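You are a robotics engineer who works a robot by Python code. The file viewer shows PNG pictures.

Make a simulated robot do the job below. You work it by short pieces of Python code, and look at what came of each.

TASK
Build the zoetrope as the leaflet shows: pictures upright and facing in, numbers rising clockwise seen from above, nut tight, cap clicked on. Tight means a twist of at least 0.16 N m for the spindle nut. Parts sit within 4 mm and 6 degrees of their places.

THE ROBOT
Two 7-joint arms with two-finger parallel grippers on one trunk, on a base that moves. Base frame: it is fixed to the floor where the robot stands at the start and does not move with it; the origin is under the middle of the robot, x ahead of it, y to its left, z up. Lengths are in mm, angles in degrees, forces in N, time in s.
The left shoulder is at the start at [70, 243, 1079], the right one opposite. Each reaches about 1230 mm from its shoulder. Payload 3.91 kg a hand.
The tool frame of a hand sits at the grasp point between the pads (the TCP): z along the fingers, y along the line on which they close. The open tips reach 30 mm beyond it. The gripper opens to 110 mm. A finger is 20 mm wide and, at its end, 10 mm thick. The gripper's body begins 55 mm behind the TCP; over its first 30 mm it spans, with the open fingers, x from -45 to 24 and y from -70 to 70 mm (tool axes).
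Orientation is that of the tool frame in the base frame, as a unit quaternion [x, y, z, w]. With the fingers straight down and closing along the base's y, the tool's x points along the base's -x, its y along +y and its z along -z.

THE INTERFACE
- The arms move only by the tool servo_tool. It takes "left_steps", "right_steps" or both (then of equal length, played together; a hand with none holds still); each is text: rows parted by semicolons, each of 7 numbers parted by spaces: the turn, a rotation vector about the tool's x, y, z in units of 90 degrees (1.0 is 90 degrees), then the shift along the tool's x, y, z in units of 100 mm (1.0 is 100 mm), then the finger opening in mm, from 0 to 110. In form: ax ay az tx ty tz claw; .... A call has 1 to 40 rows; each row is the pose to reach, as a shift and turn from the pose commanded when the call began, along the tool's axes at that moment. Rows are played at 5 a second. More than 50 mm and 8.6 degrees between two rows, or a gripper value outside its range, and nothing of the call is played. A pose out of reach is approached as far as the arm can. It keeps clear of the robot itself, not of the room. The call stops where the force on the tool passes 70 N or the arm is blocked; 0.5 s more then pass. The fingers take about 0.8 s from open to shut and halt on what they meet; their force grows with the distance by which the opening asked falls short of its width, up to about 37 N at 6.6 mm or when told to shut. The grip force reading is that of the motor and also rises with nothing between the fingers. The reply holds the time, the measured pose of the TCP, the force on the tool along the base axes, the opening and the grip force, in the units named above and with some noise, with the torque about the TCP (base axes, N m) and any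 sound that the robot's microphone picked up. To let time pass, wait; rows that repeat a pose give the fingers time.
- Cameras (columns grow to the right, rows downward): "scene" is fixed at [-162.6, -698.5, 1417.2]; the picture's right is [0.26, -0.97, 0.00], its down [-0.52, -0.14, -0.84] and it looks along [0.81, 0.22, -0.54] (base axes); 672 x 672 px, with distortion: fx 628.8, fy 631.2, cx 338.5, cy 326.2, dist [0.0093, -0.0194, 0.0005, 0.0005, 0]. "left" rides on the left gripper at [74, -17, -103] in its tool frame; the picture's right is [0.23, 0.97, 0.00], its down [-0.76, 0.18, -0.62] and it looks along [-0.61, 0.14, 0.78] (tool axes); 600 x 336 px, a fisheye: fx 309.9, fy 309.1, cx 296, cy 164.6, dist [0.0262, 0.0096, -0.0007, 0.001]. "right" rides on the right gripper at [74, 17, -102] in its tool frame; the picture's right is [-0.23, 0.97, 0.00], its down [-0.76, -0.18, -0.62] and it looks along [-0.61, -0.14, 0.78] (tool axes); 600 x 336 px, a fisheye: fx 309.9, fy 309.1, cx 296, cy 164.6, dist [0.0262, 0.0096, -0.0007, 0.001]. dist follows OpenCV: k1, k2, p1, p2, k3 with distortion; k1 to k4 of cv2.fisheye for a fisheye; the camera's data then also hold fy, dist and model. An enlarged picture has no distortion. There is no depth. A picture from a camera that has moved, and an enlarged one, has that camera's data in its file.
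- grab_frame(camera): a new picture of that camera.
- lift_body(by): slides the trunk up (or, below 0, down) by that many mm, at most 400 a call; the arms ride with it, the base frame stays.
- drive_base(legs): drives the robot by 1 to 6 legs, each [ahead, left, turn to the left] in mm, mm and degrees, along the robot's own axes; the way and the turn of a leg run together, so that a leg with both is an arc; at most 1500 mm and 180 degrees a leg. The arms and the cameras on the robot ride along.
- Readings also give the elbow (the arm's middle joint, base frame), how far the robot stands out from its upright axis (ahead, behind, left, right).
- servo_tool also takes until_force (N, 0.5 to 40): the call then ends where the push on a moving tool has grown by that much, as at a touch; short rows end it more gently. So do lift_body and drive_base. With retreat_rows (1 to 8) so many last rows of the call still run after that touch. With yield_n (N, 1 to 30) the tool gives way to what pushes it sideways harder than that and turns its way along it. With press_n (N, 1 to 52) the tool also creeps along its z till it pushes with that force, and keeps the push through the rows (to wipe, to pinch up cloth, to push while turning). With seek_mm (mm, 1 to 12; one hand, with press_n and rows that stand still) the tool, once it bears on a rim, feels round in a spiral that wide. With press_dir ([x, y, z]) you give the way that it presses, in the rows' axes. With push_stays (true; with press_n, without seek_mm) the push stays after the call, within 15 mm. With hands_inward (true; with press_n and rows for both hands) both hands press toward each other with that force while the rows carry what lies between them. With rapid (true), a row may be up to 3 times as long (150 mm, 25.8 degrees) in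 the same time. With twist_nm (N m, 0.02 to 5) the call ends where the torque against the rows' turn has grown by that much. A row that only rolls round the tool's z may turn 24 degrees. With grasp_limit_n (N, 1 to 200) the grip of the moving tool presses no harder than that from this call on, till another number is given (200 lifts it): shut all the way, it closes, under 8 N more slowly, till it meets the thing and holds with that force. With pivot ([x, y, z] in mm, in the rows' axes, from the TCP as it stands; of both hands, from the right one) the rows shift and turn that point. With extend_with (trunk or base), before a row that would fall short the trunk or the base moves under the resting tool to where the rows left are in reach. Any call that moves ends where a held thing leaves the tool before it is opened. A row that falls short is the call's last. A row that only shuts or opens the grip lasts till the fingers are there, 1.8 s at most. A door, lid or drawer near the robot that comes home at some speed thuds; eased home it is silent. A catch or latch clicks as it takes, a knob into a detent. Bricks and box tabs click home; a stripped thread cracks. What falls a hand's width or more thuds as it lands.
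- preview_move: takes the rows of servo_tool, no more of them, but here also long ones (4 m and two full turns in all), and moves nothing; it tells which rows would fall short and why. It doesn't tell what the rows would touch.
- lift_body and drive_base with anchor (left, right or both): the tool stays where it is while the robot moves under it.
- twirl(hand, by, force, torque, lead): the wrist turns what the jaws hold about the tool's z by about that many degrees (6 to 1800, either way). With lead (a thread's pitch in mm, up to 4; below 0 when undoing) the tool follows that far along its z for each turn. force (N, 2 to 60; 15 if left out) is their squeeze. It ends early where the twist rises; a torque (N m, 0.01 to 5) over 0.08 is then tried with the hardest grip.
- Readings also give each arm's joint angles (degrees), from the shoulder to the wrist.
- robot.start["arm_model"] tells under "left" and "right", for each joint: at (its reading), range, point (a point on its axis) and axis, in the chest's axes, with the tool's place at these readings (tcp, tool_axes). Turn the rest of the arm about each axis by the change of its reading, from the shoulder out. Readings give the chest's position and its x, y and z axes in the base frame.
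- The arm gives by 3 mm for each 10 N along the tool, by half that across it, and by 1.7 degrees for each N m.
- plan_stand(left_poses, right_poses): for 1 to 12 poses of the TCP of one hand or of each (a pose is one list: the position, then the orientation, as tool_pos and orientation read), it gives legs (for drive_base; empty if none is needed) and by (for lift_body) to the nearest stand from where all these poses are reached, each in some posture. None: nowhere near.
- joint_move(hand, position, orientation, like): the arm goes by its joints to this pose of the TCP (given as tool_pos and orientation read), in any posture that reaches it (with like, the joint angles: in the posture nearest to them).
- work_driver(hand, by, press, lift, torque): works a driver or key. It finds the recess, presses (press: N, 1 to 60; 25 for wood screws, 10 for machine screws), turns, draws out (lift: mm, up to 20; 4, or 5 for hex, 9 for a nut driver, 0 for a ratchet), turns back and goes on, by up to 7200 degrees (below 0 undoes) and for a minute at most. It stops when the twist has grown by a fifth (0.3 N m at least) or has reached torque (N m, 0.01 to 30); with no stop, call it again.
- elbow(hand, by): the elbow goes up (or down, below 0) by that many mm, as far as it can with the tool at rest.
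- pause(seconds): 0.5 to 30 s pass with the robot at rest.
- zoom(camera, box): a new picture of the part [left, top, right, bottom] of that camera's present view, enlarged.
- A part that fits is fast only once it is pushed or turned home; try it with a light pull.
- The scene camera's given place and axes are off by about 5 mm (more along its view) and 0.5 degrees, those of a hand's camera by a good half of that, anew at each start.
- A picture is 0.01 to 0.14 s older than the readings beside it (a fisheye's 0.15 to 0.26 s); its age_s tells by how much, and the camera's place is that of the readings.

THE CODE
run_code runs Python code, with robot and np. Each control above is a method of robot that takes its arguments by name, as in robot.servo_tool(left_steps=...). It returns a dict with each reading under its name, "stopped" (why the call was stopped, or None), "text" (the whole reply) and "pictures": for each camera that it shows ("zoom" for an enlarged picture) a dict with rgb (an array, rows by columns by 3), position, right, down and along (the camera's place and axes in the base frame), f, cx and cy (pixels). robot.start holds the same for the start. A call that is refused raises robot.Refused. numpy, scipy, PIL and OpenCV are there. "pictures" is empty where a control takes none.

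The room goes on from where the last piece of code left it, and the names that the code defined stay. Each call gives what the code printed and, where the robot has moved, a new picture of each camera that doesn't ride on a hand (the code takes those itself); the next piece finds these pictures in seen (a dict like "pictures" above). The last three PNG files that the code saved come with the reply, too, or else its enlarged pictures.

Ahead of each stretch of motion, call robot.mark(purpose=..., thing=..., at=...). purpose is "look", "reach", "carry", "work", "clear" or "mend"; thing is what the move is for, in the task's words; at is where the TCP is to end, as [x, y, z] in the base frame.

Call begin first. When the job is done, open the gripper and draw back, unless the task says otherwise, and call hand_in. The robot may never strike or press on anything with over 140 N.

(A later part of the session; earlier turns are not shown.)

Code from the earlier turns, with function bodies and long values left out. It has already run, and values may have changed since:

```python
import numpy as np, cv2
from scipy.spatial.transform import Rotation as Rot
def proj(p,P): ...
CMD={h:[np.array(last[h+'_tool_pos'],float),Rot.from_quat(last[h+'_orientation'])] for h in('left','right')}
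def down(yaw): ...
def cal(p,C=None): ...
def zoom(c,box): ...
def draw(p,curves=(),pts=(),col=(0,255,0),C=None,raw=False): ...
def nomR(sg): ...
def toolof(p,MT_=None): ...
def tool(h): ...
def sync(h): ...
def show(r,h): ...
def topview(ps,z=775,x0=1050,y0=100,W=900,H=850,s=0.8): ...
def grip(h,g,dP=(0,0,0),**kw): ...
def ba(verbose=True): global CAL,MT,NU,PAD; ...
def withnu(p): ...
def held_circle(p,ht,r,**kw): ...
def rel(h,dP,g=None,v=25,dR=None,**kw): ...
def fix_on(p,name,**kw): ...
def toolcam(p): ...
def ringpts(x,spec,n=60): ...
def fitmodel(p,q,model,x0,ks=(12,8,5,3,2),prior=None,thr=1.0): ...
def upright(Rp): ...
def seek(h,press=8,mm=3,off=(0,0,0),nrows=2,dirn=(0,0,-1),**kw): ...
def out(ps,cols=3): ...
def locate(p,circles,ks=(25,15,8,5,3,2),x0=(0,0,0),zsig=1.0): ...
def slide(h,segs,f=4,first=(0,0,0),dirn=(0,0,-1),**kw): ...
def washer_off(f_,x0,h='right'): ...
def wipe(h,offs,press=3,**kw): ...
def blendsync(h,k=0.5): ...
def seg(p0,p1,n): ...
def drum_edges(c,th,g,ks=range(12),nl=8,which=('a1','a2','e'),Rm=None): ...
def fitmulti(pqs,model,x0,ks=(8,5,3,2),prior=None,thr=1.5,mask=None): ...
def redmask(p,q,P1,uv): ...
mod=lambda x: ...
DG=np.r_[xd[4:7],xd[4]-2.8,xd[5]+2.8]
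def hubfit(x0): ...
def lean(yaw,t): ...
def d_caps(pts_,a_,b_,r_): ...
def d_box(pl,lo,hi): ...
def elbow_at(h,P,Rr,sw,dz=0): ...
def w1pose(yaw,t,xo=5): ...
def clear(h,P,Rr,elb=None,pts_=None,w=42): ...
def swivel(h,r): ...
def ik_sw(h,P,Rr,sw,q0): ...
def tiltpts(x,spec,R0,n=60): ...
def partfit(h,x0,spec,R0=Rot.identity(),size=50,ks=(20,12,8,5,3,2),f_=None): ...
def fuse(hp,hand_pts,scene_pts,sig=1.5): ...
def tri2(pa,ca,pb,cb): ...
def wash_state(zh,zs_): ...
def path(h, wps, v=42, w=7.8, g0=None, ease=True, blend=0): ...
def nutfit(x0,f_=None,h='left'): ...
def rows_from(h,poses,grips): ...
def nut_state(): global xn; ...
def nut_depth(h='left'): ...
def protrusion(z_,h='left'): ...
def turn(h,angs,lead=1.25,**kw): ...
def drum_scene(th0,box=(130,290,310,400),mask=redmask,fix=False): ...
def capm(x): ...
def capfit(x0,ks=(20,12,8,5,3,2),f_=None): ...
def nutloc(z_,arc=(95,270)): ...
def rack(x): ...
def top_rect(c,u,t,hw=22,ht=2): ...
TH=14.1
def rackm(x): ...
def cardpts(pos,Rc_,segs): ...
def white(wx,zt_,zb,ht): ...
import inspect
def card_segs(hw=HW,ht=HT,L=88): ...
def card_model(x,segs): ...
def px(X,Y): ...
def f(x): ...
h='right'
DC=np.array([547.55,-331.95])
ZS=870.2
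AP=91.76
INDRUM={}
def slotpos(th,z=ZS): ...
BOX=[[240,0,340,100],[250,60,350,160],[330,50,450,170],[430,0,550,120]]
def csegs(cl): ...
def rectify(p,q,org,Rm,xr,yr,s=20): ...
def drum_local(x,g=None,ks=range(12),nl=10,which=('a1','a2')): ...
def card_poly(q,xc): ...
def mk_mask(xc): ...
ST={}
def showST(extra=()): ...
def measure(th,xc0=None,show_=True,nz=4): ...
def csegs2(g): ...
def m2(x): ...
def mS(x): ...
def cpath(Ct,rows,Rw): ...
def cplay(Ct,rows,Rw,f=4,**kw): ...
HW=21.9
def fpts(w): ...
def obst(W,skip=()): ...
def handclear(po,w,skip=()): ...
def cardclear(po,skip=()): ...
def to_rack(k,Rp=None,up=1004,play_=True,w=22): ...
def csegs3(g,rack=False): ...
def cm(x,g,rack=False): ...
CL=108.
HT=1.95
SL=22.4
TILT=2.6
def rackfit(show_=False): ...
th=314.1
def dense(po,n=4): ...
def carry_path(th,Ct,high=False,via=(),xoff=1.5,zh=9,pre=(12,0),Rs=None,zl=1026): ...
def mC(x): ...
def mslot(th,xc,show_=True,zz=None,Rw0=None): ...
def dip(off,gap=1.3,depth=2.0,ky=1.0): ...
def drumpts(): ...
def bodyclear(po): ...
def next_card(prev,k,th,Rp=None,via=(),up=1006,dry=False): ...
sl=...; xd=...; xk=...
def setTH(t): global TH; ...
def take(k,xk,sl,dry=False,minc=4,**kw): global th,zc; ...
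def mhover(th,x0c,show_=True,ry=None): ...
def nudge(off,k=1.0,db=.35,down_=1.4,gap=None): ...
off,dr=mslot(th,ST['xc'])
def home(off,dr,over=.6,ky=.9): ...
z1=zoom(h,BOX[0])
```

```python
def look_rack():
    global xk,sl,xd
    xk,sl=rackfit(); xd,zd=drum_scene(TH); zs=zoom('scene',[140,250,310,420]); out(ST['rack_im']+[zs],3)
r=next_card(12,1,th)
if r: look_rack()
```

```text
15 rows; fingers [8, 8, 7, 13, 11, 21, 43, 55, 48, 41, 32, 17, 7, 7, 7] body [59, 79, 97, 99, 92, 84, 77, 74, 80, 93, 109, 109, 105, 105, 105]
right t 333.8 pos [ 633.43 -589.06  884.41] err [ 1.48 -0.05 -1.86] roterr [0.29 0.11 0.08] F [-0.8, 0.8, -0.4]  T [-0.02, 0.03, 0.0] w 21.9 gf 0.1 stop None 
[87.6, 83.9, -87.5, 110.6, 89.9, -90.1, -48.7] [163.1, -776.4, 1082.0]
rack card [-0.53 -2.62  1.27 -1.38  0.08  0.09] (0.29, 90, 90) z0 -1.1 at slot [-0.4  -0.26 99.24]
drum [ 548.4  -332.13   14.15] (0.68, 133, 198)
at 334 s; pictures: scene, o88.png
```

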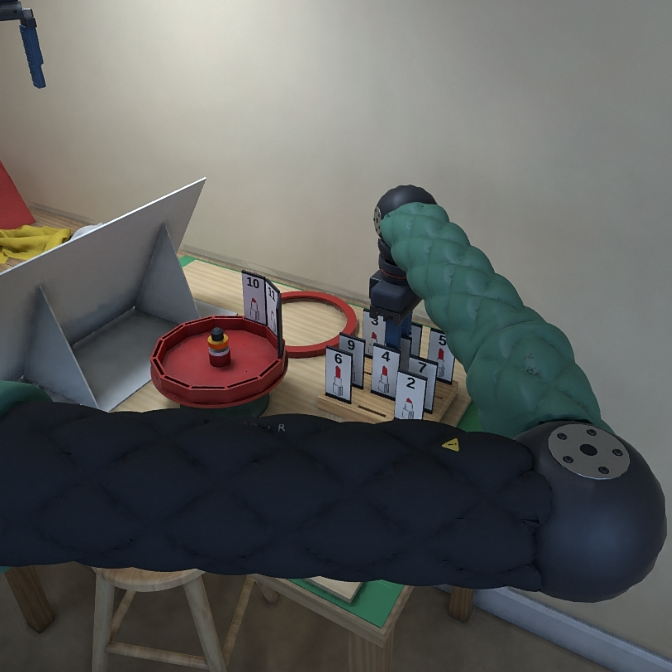

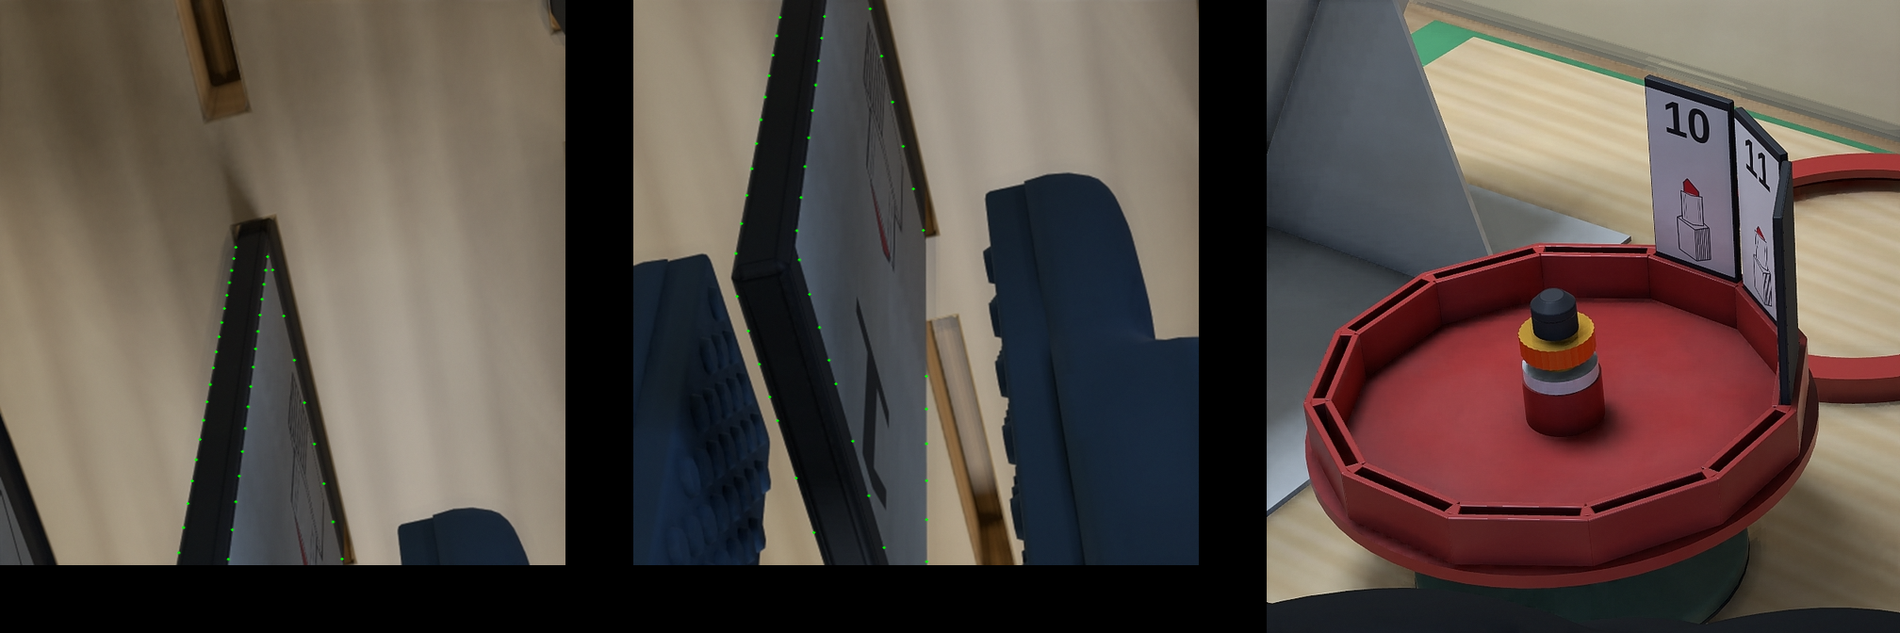

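```python
DT=np.zeros(2)
def cardmask(p,q,P1,uv):
    ok=redmask(p,q,P1,uv)
    for k,t_ in INDRUM.items():
        C=np.array([(sx*(HW+1),sy*(HT+2),z) for sx in(-1,1) for sy in(-1,1) for z in(0,CL-21)])
        poly=cv2.convexHull(proj(q,slotpos(t_,848+CL)+down(t_+90).apply(C)).astype(np.float32)); ok&=np.array([cv2.pointPolygonTest(poly,(float(u),float(v)),True)<-2 for u,v in uv])
    return ok
def drum_fit(th0=None,setit=True):
    global DC,DT
    th0=TH if th0 is None else th0; z_=zoom('scene',(130,290,310,400))
    mod=lambda x:drum_edges([x[0],x[1],870.2+x[5]],x[2],DG,Rm=Rot.from_rotvec([x[3],x[4],0],degrees=True))
    best=[]
    for d in(0,-1.5,1.5):
        x,q_=fitmulti([(z_,cal(z_))],mod,[547.5,-332,th0+d,*DT,0],ks=(8,5,3,2),mask=cardmask,prior=lambda y:np.array([y[5]/.1,y[3]/1.5,y[4]/1.5,(y[0]-547.5)/.7,(y[1]+332)/.7])); best.append((q_[1]-30*q_[0],x,q_))
    best.sort(key=lambda b:-b[0]); _,x,q_=best[0]; print('drum',x.round(2),q_)
    if setit and q_[1]>50 and q_[0]<.55: DC=x[:2].copy(); DT=x[3:5].copy(); setTH(x[2])
    return x,draw(z_,[mod(x)[0]])
def slotpos(th,z=ZS):
    return np.r_[DC,ZS]+Rot.from_rotvec([*DT,0],degrees=True).apply([AP*np.cos(np.radians(th)),AP*np.sin(np.radians(th)),z-ZS])
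def look_rack():
    global xk,sl,xd
    xk,sl=rackfit(); xd,im=drum_fit(); zs=zoom('scene',[140,250,310,420]); out(ST['rack_im']+[zs,im],2)
xd,im=drum_fit(); out([im],1)
r=take(1,xk,sl,dry=True)
```

```text
drum [ 547.82 -332.12   14.5     0.61    0.57    0.01] (0.3, 196, 196)
21 rows; card clearance [34, 34, 34, 34, 34, 35, 34, 31, 31, 32, 31, 31, 32, 34, 20, 9, 8, 13, 12, 8, 7]
fingers [17, 21, 27, 53, 86, 109, 111, 110, 111, 96, 82, 68, 57, 48, 44, 45, 49, 47, 35, 25, 22] body [103, 104, 107, 121, 143, 156, 148, 139, 132, 128, 127, 126, 126, 126, 127, 127, 128, 121, 107, 94, 90]
every row is in reach
not played
at 334 s; pictures: scene, o89.png
```

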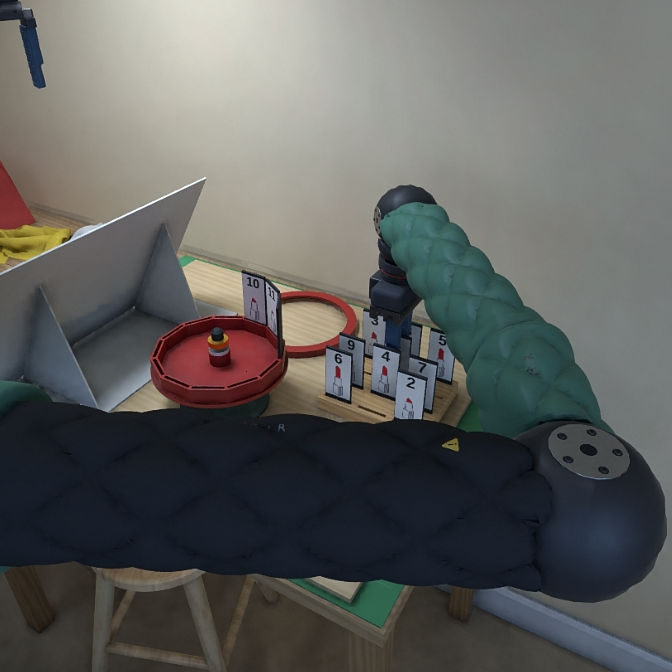

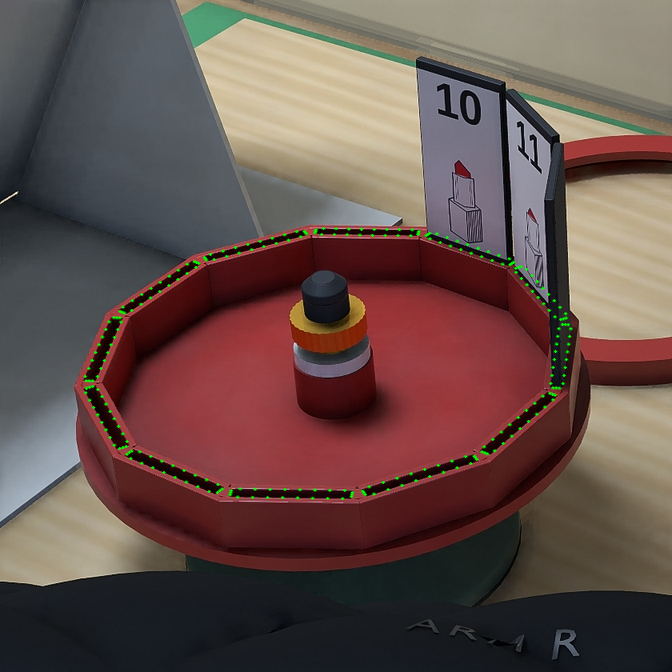

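```python
src=inspect.getsource(mslot).replace("(Rr.inv()*down(th+90))","(Rr.inv()*Rot.from_rotvec([*DT,0],degrees=True)*down(th+90))"); exec(src); MSLOT_SRC=src
r=take(1,xk,sl,pre=(8,-14))
if r: off,dr=mhover(th,ST['x0c'])
```

```text
21 rows; card clearance [34, 34, 34, 34, 34, 35, 34, 31, 31, 32, 31, 31, 32, 33, 31, 20, 17, 17, 13, 8, 7]
fingers [17, 22, 27, 54, 87, 109, 111, 110, 111, 100, 87, 74, 62, 53, 47, 46, 48, 44, 33, 25, 22] body [103, 104, 107, 121, 143, 156, 148, 139, 133, 129, 127, 126, 126, 126, 127, 127, 127, 120, 107, 94, 90]
every row is in reach
right t 334.3 pos [ 632.66 -588.65  883.63] err [ 0.71  0.35 -2.65] roterr [0.3  0.28 0.05] F [1.0, -0.4, -0.2] [0.05, -0.14, 0.18] T [0.0, 0.01, 0.04] w 3.2 gf 36.8 stop None 
right t 339.1 pos [ 517.34 -419.68  988.36] err [ 0.64 -0.98  0.43] roterr [ 0.22  0.23 -0.09] F [0.1, 0.9, -0.3]  T [-0.05, 0.02, 0.02] w 3.2 gf 37.5 stop None 
[92.0, 83.3, -78.3, 133.8, 97.3, -98.4, 66.6] [172.4, -776.5, 1094.3]
card [-0.05 -0.06 -1.83 -0.11  0.3   0.08] (0.37, 86, 87)
slot [ -1.62   0.16 118.36  -0.05   2.94   0.45] (0.4, 114, 120) exp [ -1.2   0.5 119.   -0.3   3.   -0.1]
  corner from slot end [  2.23  -0.16 -11.05] rot [-0.04 -2.65 -0.37]
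at 339 s; pictures: scene, o90.png
```

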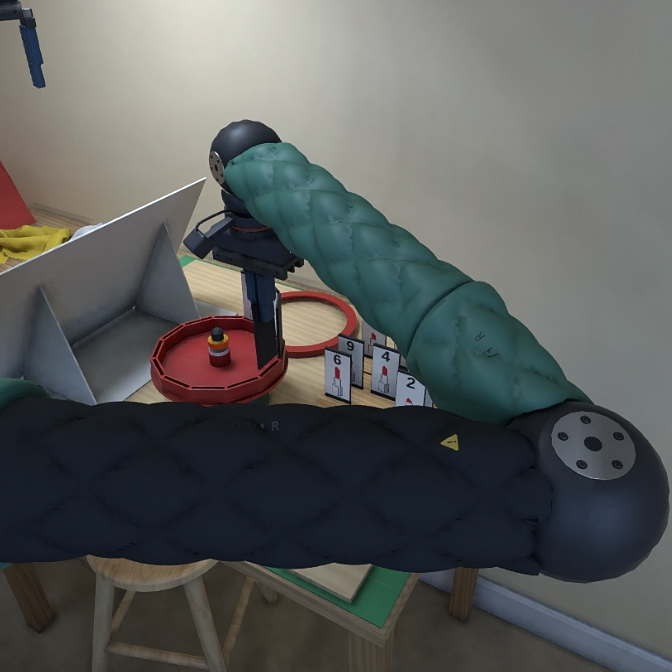

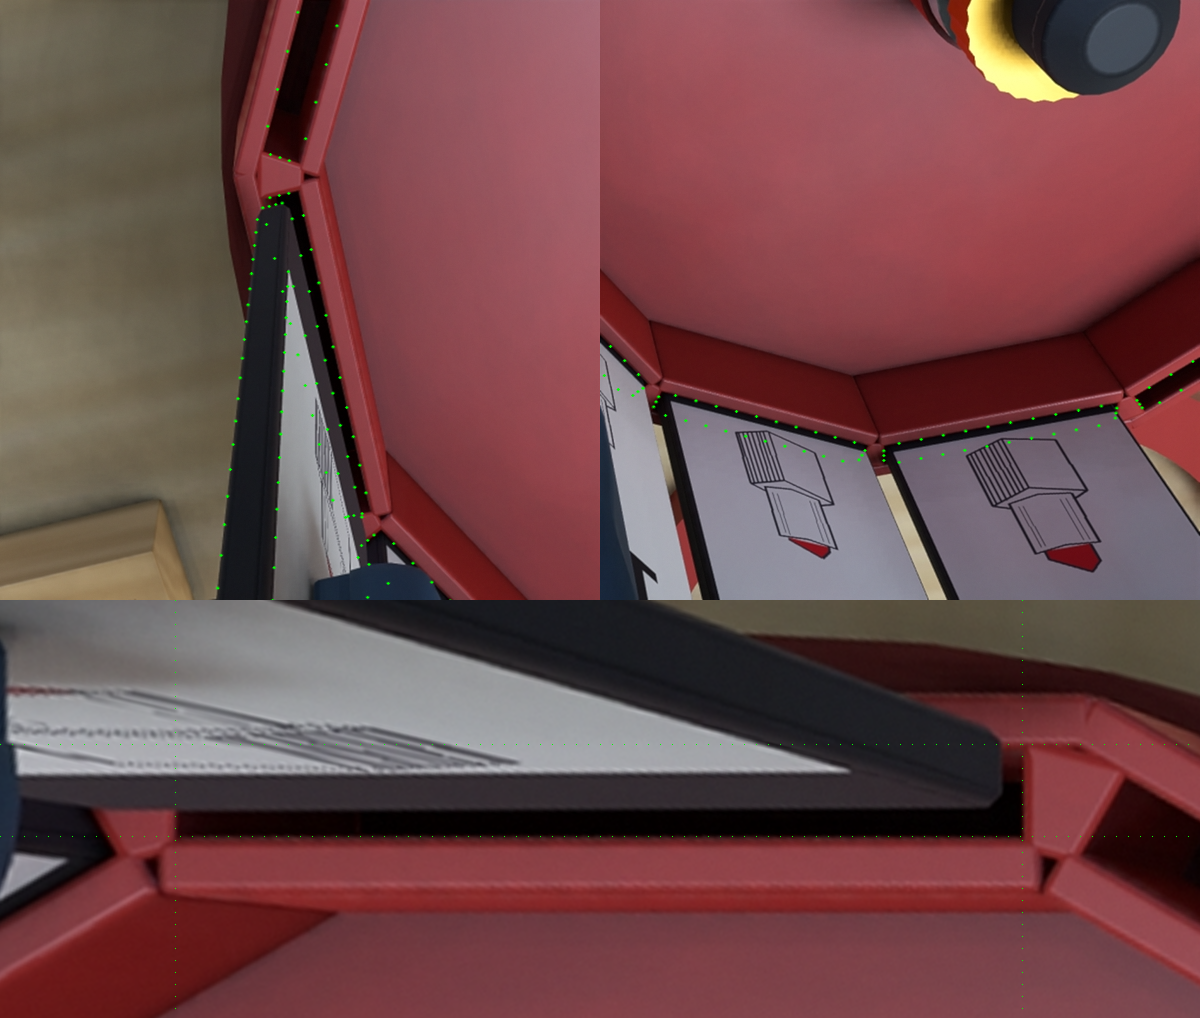

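```python
r=dip(off+[0,-.1,.5],depth=2.0); off,dr=mslot(th,ST['xc'])
```

```text
went 12.5 of 12.6 right t 340.8 pos [ 521.51 -419.6   976.55] err [ 1.48 -0.26  1.21] roterr [ 0.21  0.24 -0.09] F [0.2, 0.0, 0.6]  T [-0.01, 0.0, 0.01] w 3.2 gf 37.2 stop  
slot [  2.    -0.36 106.68  -0.35   2.96  -0.12] (0.39, 100, 100) exp [  2.3  -0.6 107.2  -0.3   3.   -0.1]
  corner from slot end [-1.98  0.57  0.43] rot [ 0.24 -2.67  0.19]
at 341 s; pictures: scene, o91.png
```

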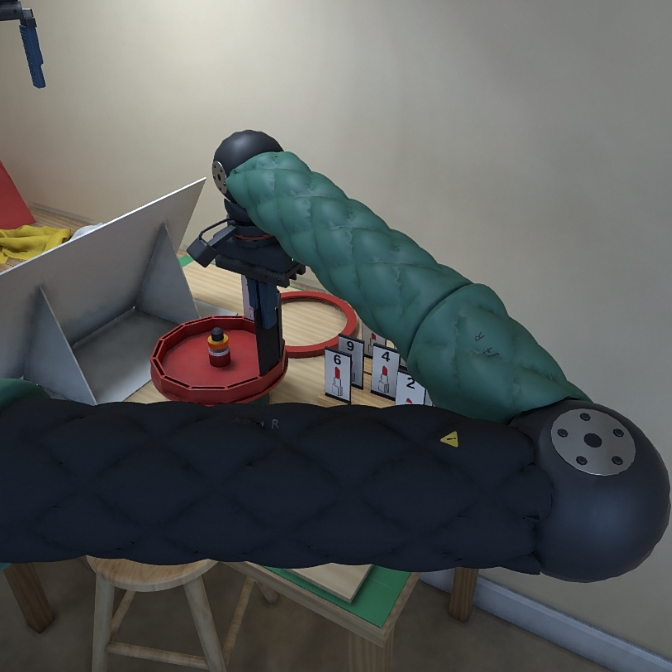

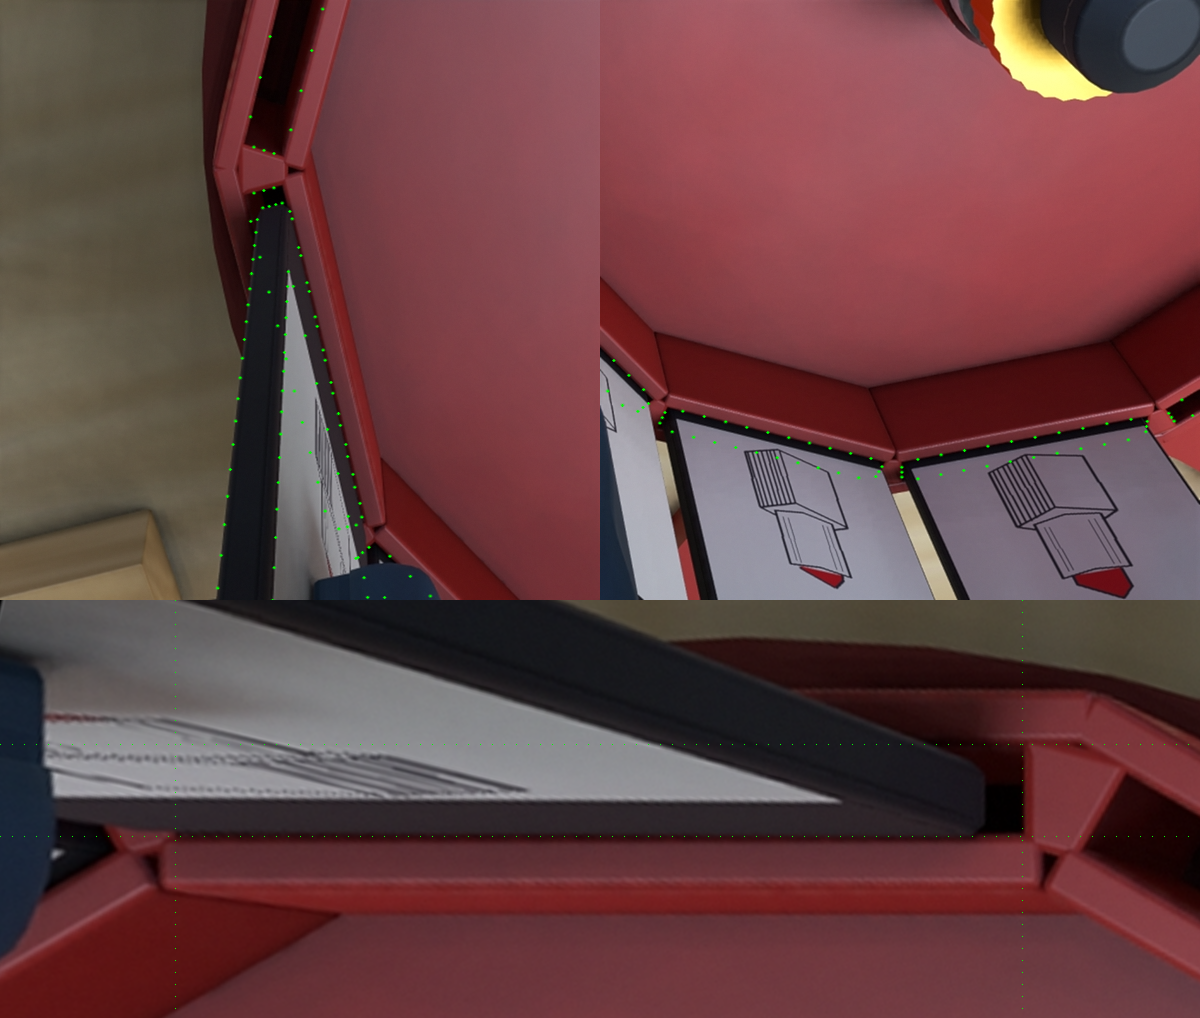

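```python
r=home(off,dr,ky=1.0)
z1=zoom(h,BOX[0]); out([z1],1)
```

```text
went 23.0 of 26.6 right t 344.8 pos [ 523.2  -422.44  953.6 ] err [ 0.35 -1.92  1.28] roterr [ 0.23 -0.16 -0.13] F [0.0, 0.3, 0.1]  T [-0.01, -0.02, 0.0] w 3.2 gf 37.0 stop stopped in row 16 (right hand): the forc 
depth 23.4
at 345 s; pictures: scene, o92.png
```

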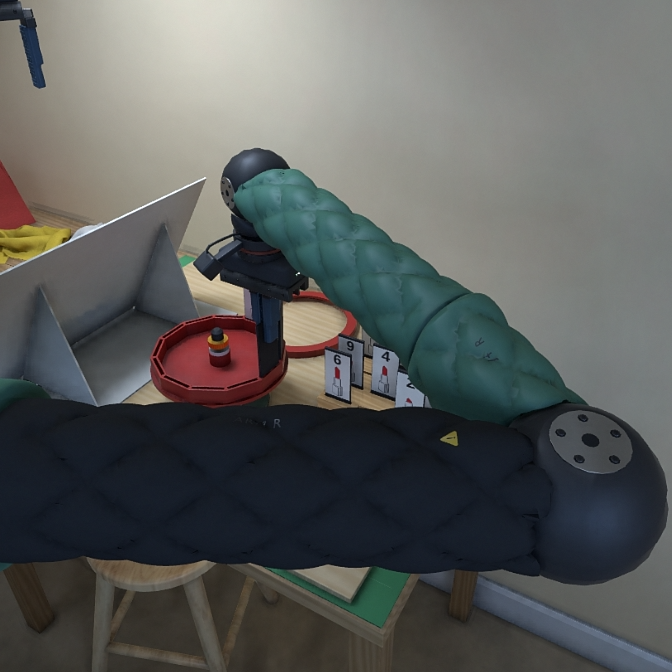

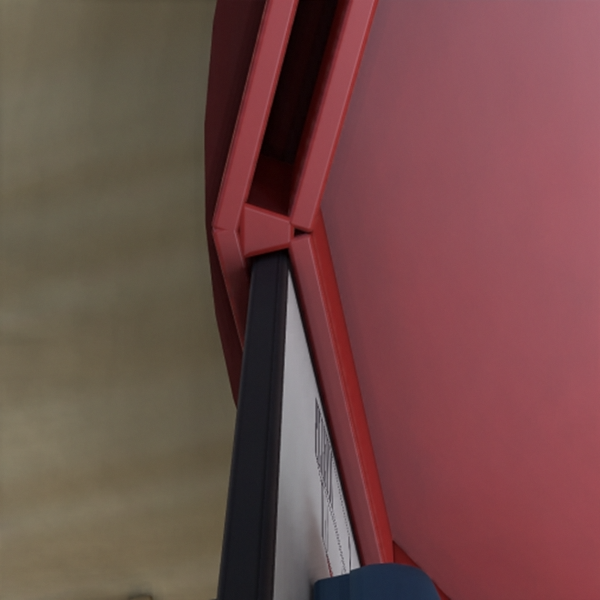

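```python
src=inspect.getsource(next_card).replace("    if dry or min(hc)<5","    pv=robot.preview_move(right_steps=rows_from(h,po,gs))['text']; print(pv[:300])\n    if dry or 'every row' not in pv or min(hc)<5"); exec(src)
r=next_card(1,2,th)
if r: look_rack()
```

```text
19 rows; fingers [7, 7, 8, 14, 12, 12, 23, 38, 54, 59, 58, 49, 43, 38, 31, 17, 7, 7, 7] body [59, 79, 98, 102, 97, 92, 87, 82, 78, 79, 85, 96, 112, 131, 150, 150, 148, 147, 147]
every row is in reach
right t 349.5 pos [ 539.49 -624.59  885.45] err [-0.49  0.11 -0.83] roterr [ 0.16 -0.03  0.07] F [0.3, 0.4, 0.2]  T [-0.01, 0.01, -0.01] w 22.3 gf 0.1 stop None 
[88.2, 94.8, -88.3, 118.1, 89.9, -89.6, -52.0] [62.7, -785.2, 1081.2]
rack card [-0.99 -2.66  0.44 -1.9   0.03 -0.01] (0.26, 88, 88) z0 -0.1 at slot [-0.95  0.59 98.38]
drum [ 548.03 -332.4    13.97    1.47    0.44    0.01] (0.31, 175, 175)
at 350 s; pictures: scene, o93.png
```

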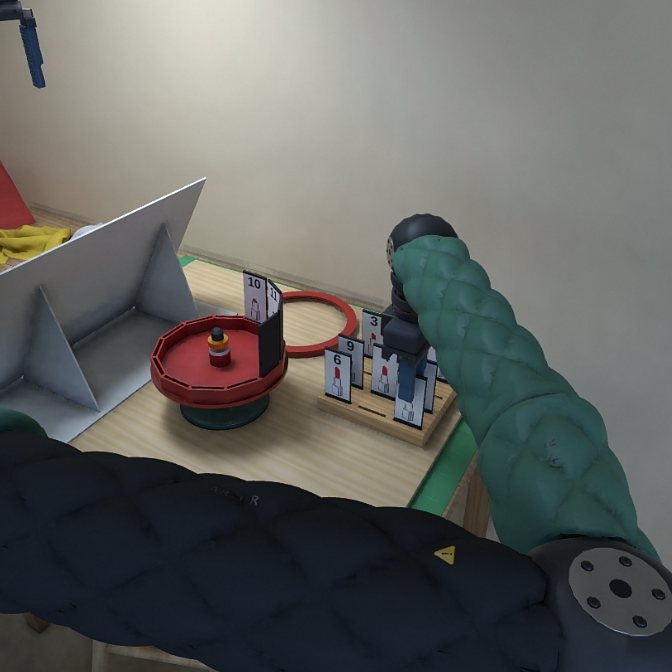

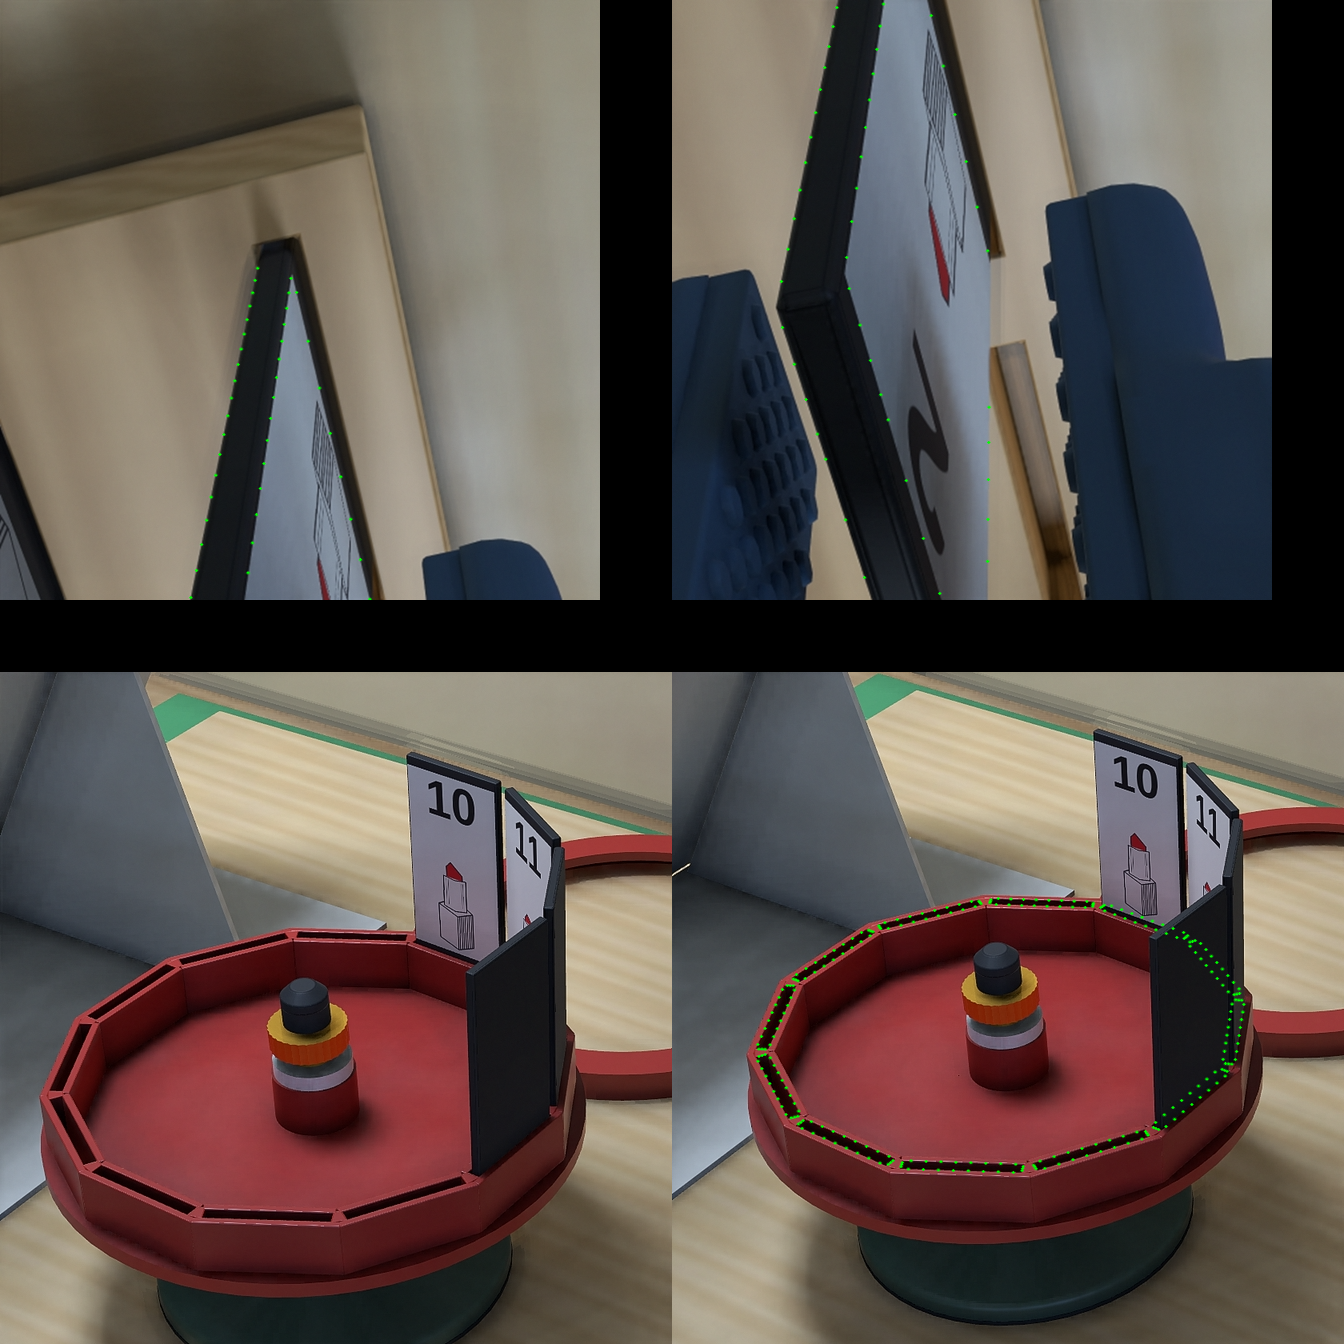

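```python
def Rtilt(): return Rot.from_rotvec([*DT,0],degrees=True)
def carry_path(th,Ct,high=False,via=(),xoff=1.0,zh=9,pre=(12,0),Rs=None,zl=1026):
    P0,R0=CMD[h]; Rw=Rtilt()*down(th+90); Rs=Rs or Rtilt()*lean(th+90,TILT)
    Ph=slotpos(th)+Rw.apply([SL-.5+xoff,0,-zh])-Rs.apply(Ct); zt=(1082 if high else 1026)
    Ppre=Ph+Rw.apply([pre[0],pre[1],0]); Ppre[2]=zt
    wps=[(P0+[0,0,22],R0,0,13),(np.r_[P0[:2],zl],R0,0,36)]+list(via)+[(Ppre,Rs,0,40)]
    if high: wps+=[(Ph+Rw.apply([pre[0]*.5,pre[1]*.5,-30]),Rs,0,28)]
    wps+=[(Ph,Rs,0,15)]
    po,gs=path(h,wps,blend=0.7,w=8.3); print(len(po),'rows; card clearance',[min(cardclear(d)) for d in dense(po)]); return po,gs,Ph
r=take(2,xk,sl,pre=(8,-16))
if r: off,dr=mhover(th,ST['x0c'])
```

```text
24 rows; card clearance [34, 34, 34, 34, 34, 37, 48, 54, 46, 42, 42, 43, 48, 54, 55, 45, 35, 25, 17, 16, 18, 14, 9, 8]
fingers [17, 22, 28, 54, 88, 111, 116, 118, 120, 118, 109, 97, 86, 75, 65, 56, 49, 45, 46, 49, 44, 32, 24, 21] body [146, 146, 149, 159, 177, 186, 173, 159, 148, 139, 133, 130, 128, 128, 127, 127, 128, 128, 128, 127, 120, 106, 94, 89]
every row is in reach
right t 350.1 pos [ 539.81 -625.71  885.08] err [-0.17 -1.01 -1.2 ] roterr [0.22 0.04 0.04] F [-0.5, -0.1, -1.3] [-0.47, 0.17, 0.19] T [0.01, 0.04, 0.01] w 3.3 gf 37.0 stop None 
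right t 355.3 pos [ 478.56 -394.34  985.06] err [ 0.43 -0.16 -2.26] roterr [0.24 0.17 0.14] F [-0.3, -0.5, -0.3]  T [-0.03, 0.01, 0.01] w 3.3 gf 37.4 stop None 
[93.9, 84.1, -79.5, 139.0, 99.6, -98.3, 101.6] [156.8, -775.3, 1092.8]
card [-1.9  -0.07 -1.06 -0.11  0.27  0.06] (0.37, 84, 87)
slot [ -2.31   0.88 118.21  -0.1    2.26   0.14] (0.5, 96, 101) exp [ -1.7  -0.3 116.    0.1   2.3   0.1]
  corner from slot end [  0.83  -0.76 -10.47] rot [-0.01 -1.99 -0.08]
at 355 s; pictures: scene, o94.png
```

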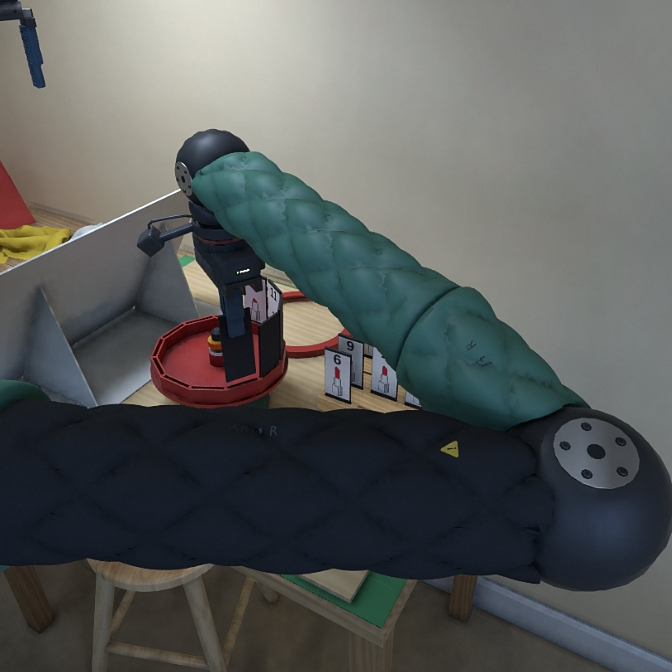

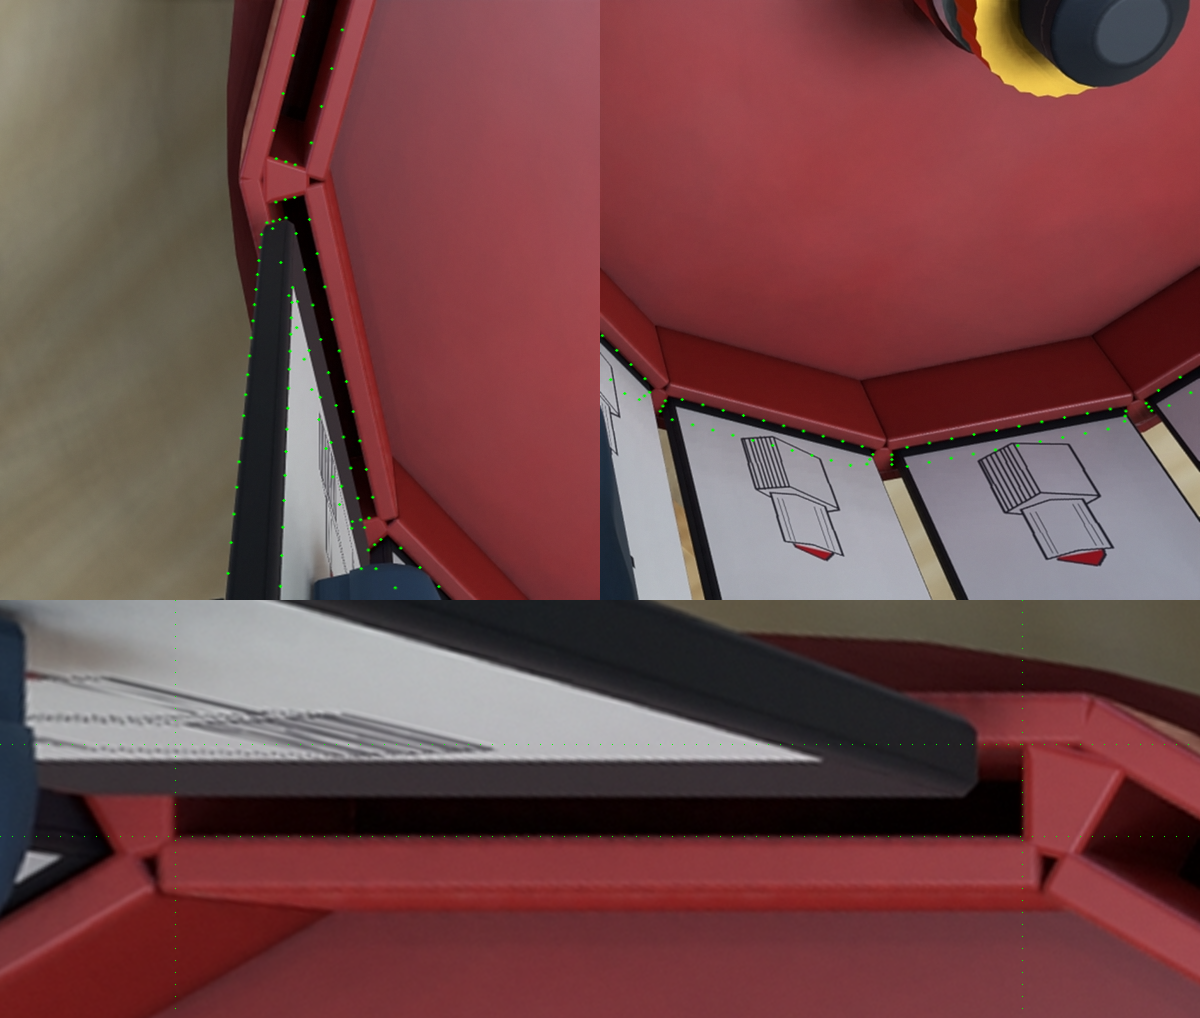

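```python
def insert(off,ky=.8,depth=1.8,zadd=0,**kw):
    r=dip(off+[0,0,zadd],depth=depth,ky=ky,**kw); off,dr=mslot(th,ST['xc'])
    if abs(off[1])<.9 and -3<off[0]<-.2 and -1<off[2]<3.6:
        r=home(off,dr,ky=1.0 if off[2]<1.5 else .7); z1=zoom(h,BOX[0]); out([z1],1)
    else: print('held at the mouth')
    return r,off,dr
r,off,dr=insert(off,zadd=.5)
```

```text
went 11.0 of 11.0 right t 356.8 pos [ 479.78 -395.46  975.72] err [-0.22 -0.46 -0.6 ] roterr [-0.05  0.26  0.12] F [-1.3, -1.5, 0.5]  T [-0.09, 0.11, -0.04] w 3.3 gf 37.0 stop  
slot [  0.08  -0.24 106.72   0.16   2.34   0.13] (0.46, 70, 72) exp [  0.    0.2 106.7  -0.2   2.5   0.1]
  corner from slot end [-2.    0.35  0.94] rot [-0.27 -2.07 -0.06]
went 1.8 of 25.8 right t 358.7 pos [ 478.24 -394.48  973.76] err [ 0.33 -1.14 -0.76] roterr [-0.05  0.2   0.09] F [-1.2, -0.6, 2.4]  T [-0.12, 0.03, 0.0] w 3.3 gf 37.3 stop stopped in row 7 (right hand): the force 
depth 2.7
at 359 s; pictures: scene, o95.png, o96.png
```

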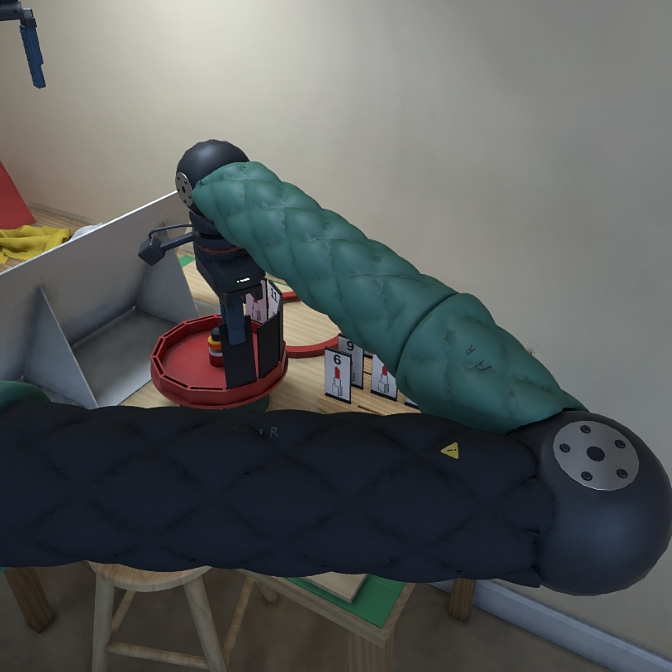

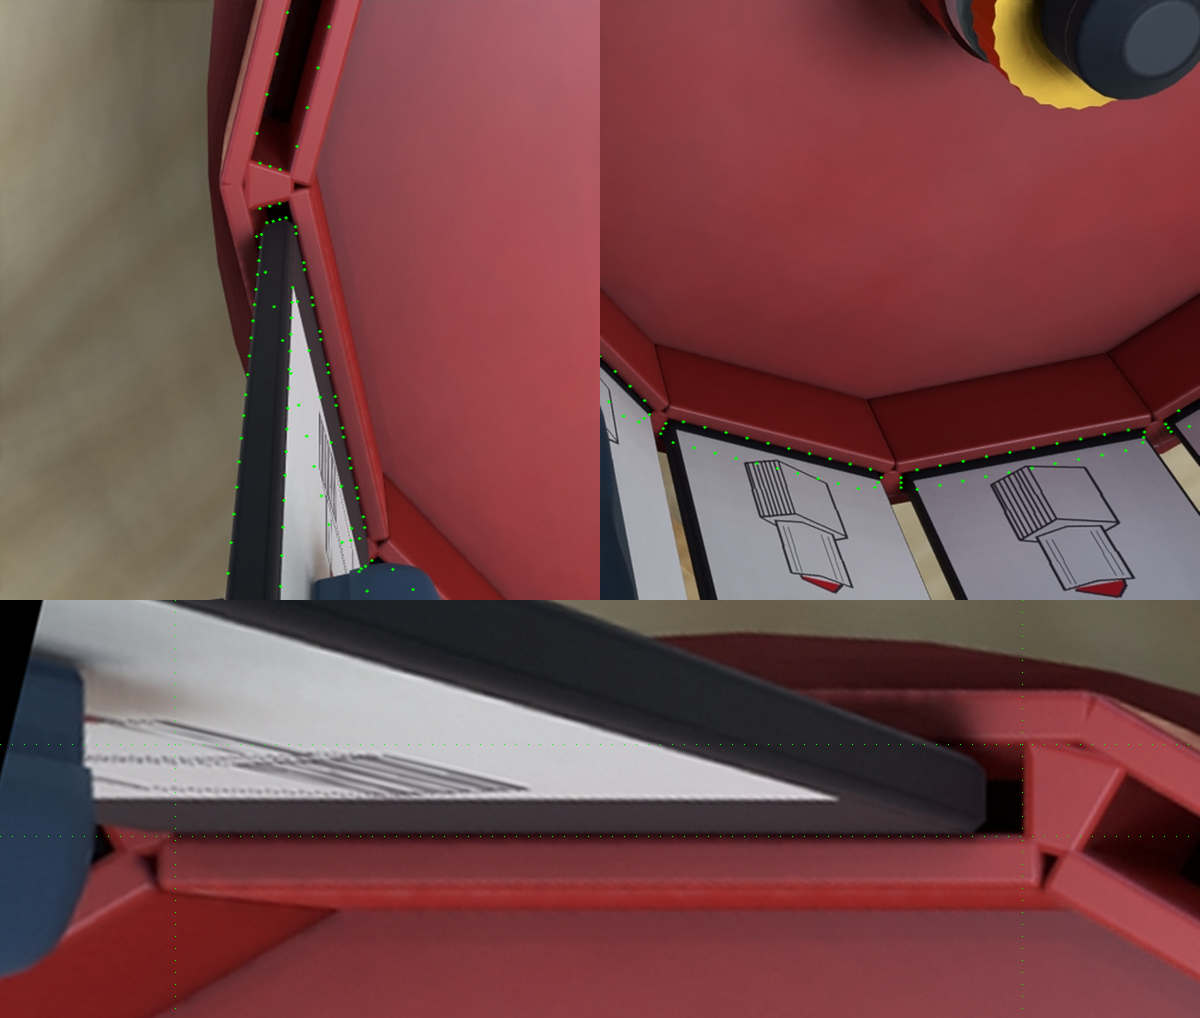

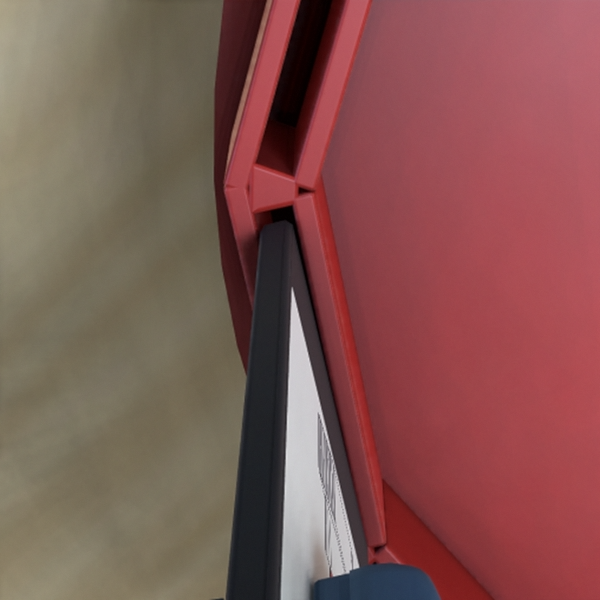

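```python
off,dr=mslot(th,ST['xc']); xd,im=drum_fit(setit=False); zs=zoom('scene',[200,320,290,410]); out([im,zs],2)
```

```text
slot [ -0.02  -0.26 104.87  -0.18   2.04   1.38] (0.45, 69, 74) exp [ -1.7   0.6 104.8  -0.2   2.5   0.1]
  corner from slot end [-1.96 -0.08  2.69] rot [ 0.09 -1.77 -1.32]
drum [ 547.87 -332.41   12.76    1.57   -0.42    0.01] (0.33, 150, 152)
at 359 s; pictures: o97.png, o98.png
```

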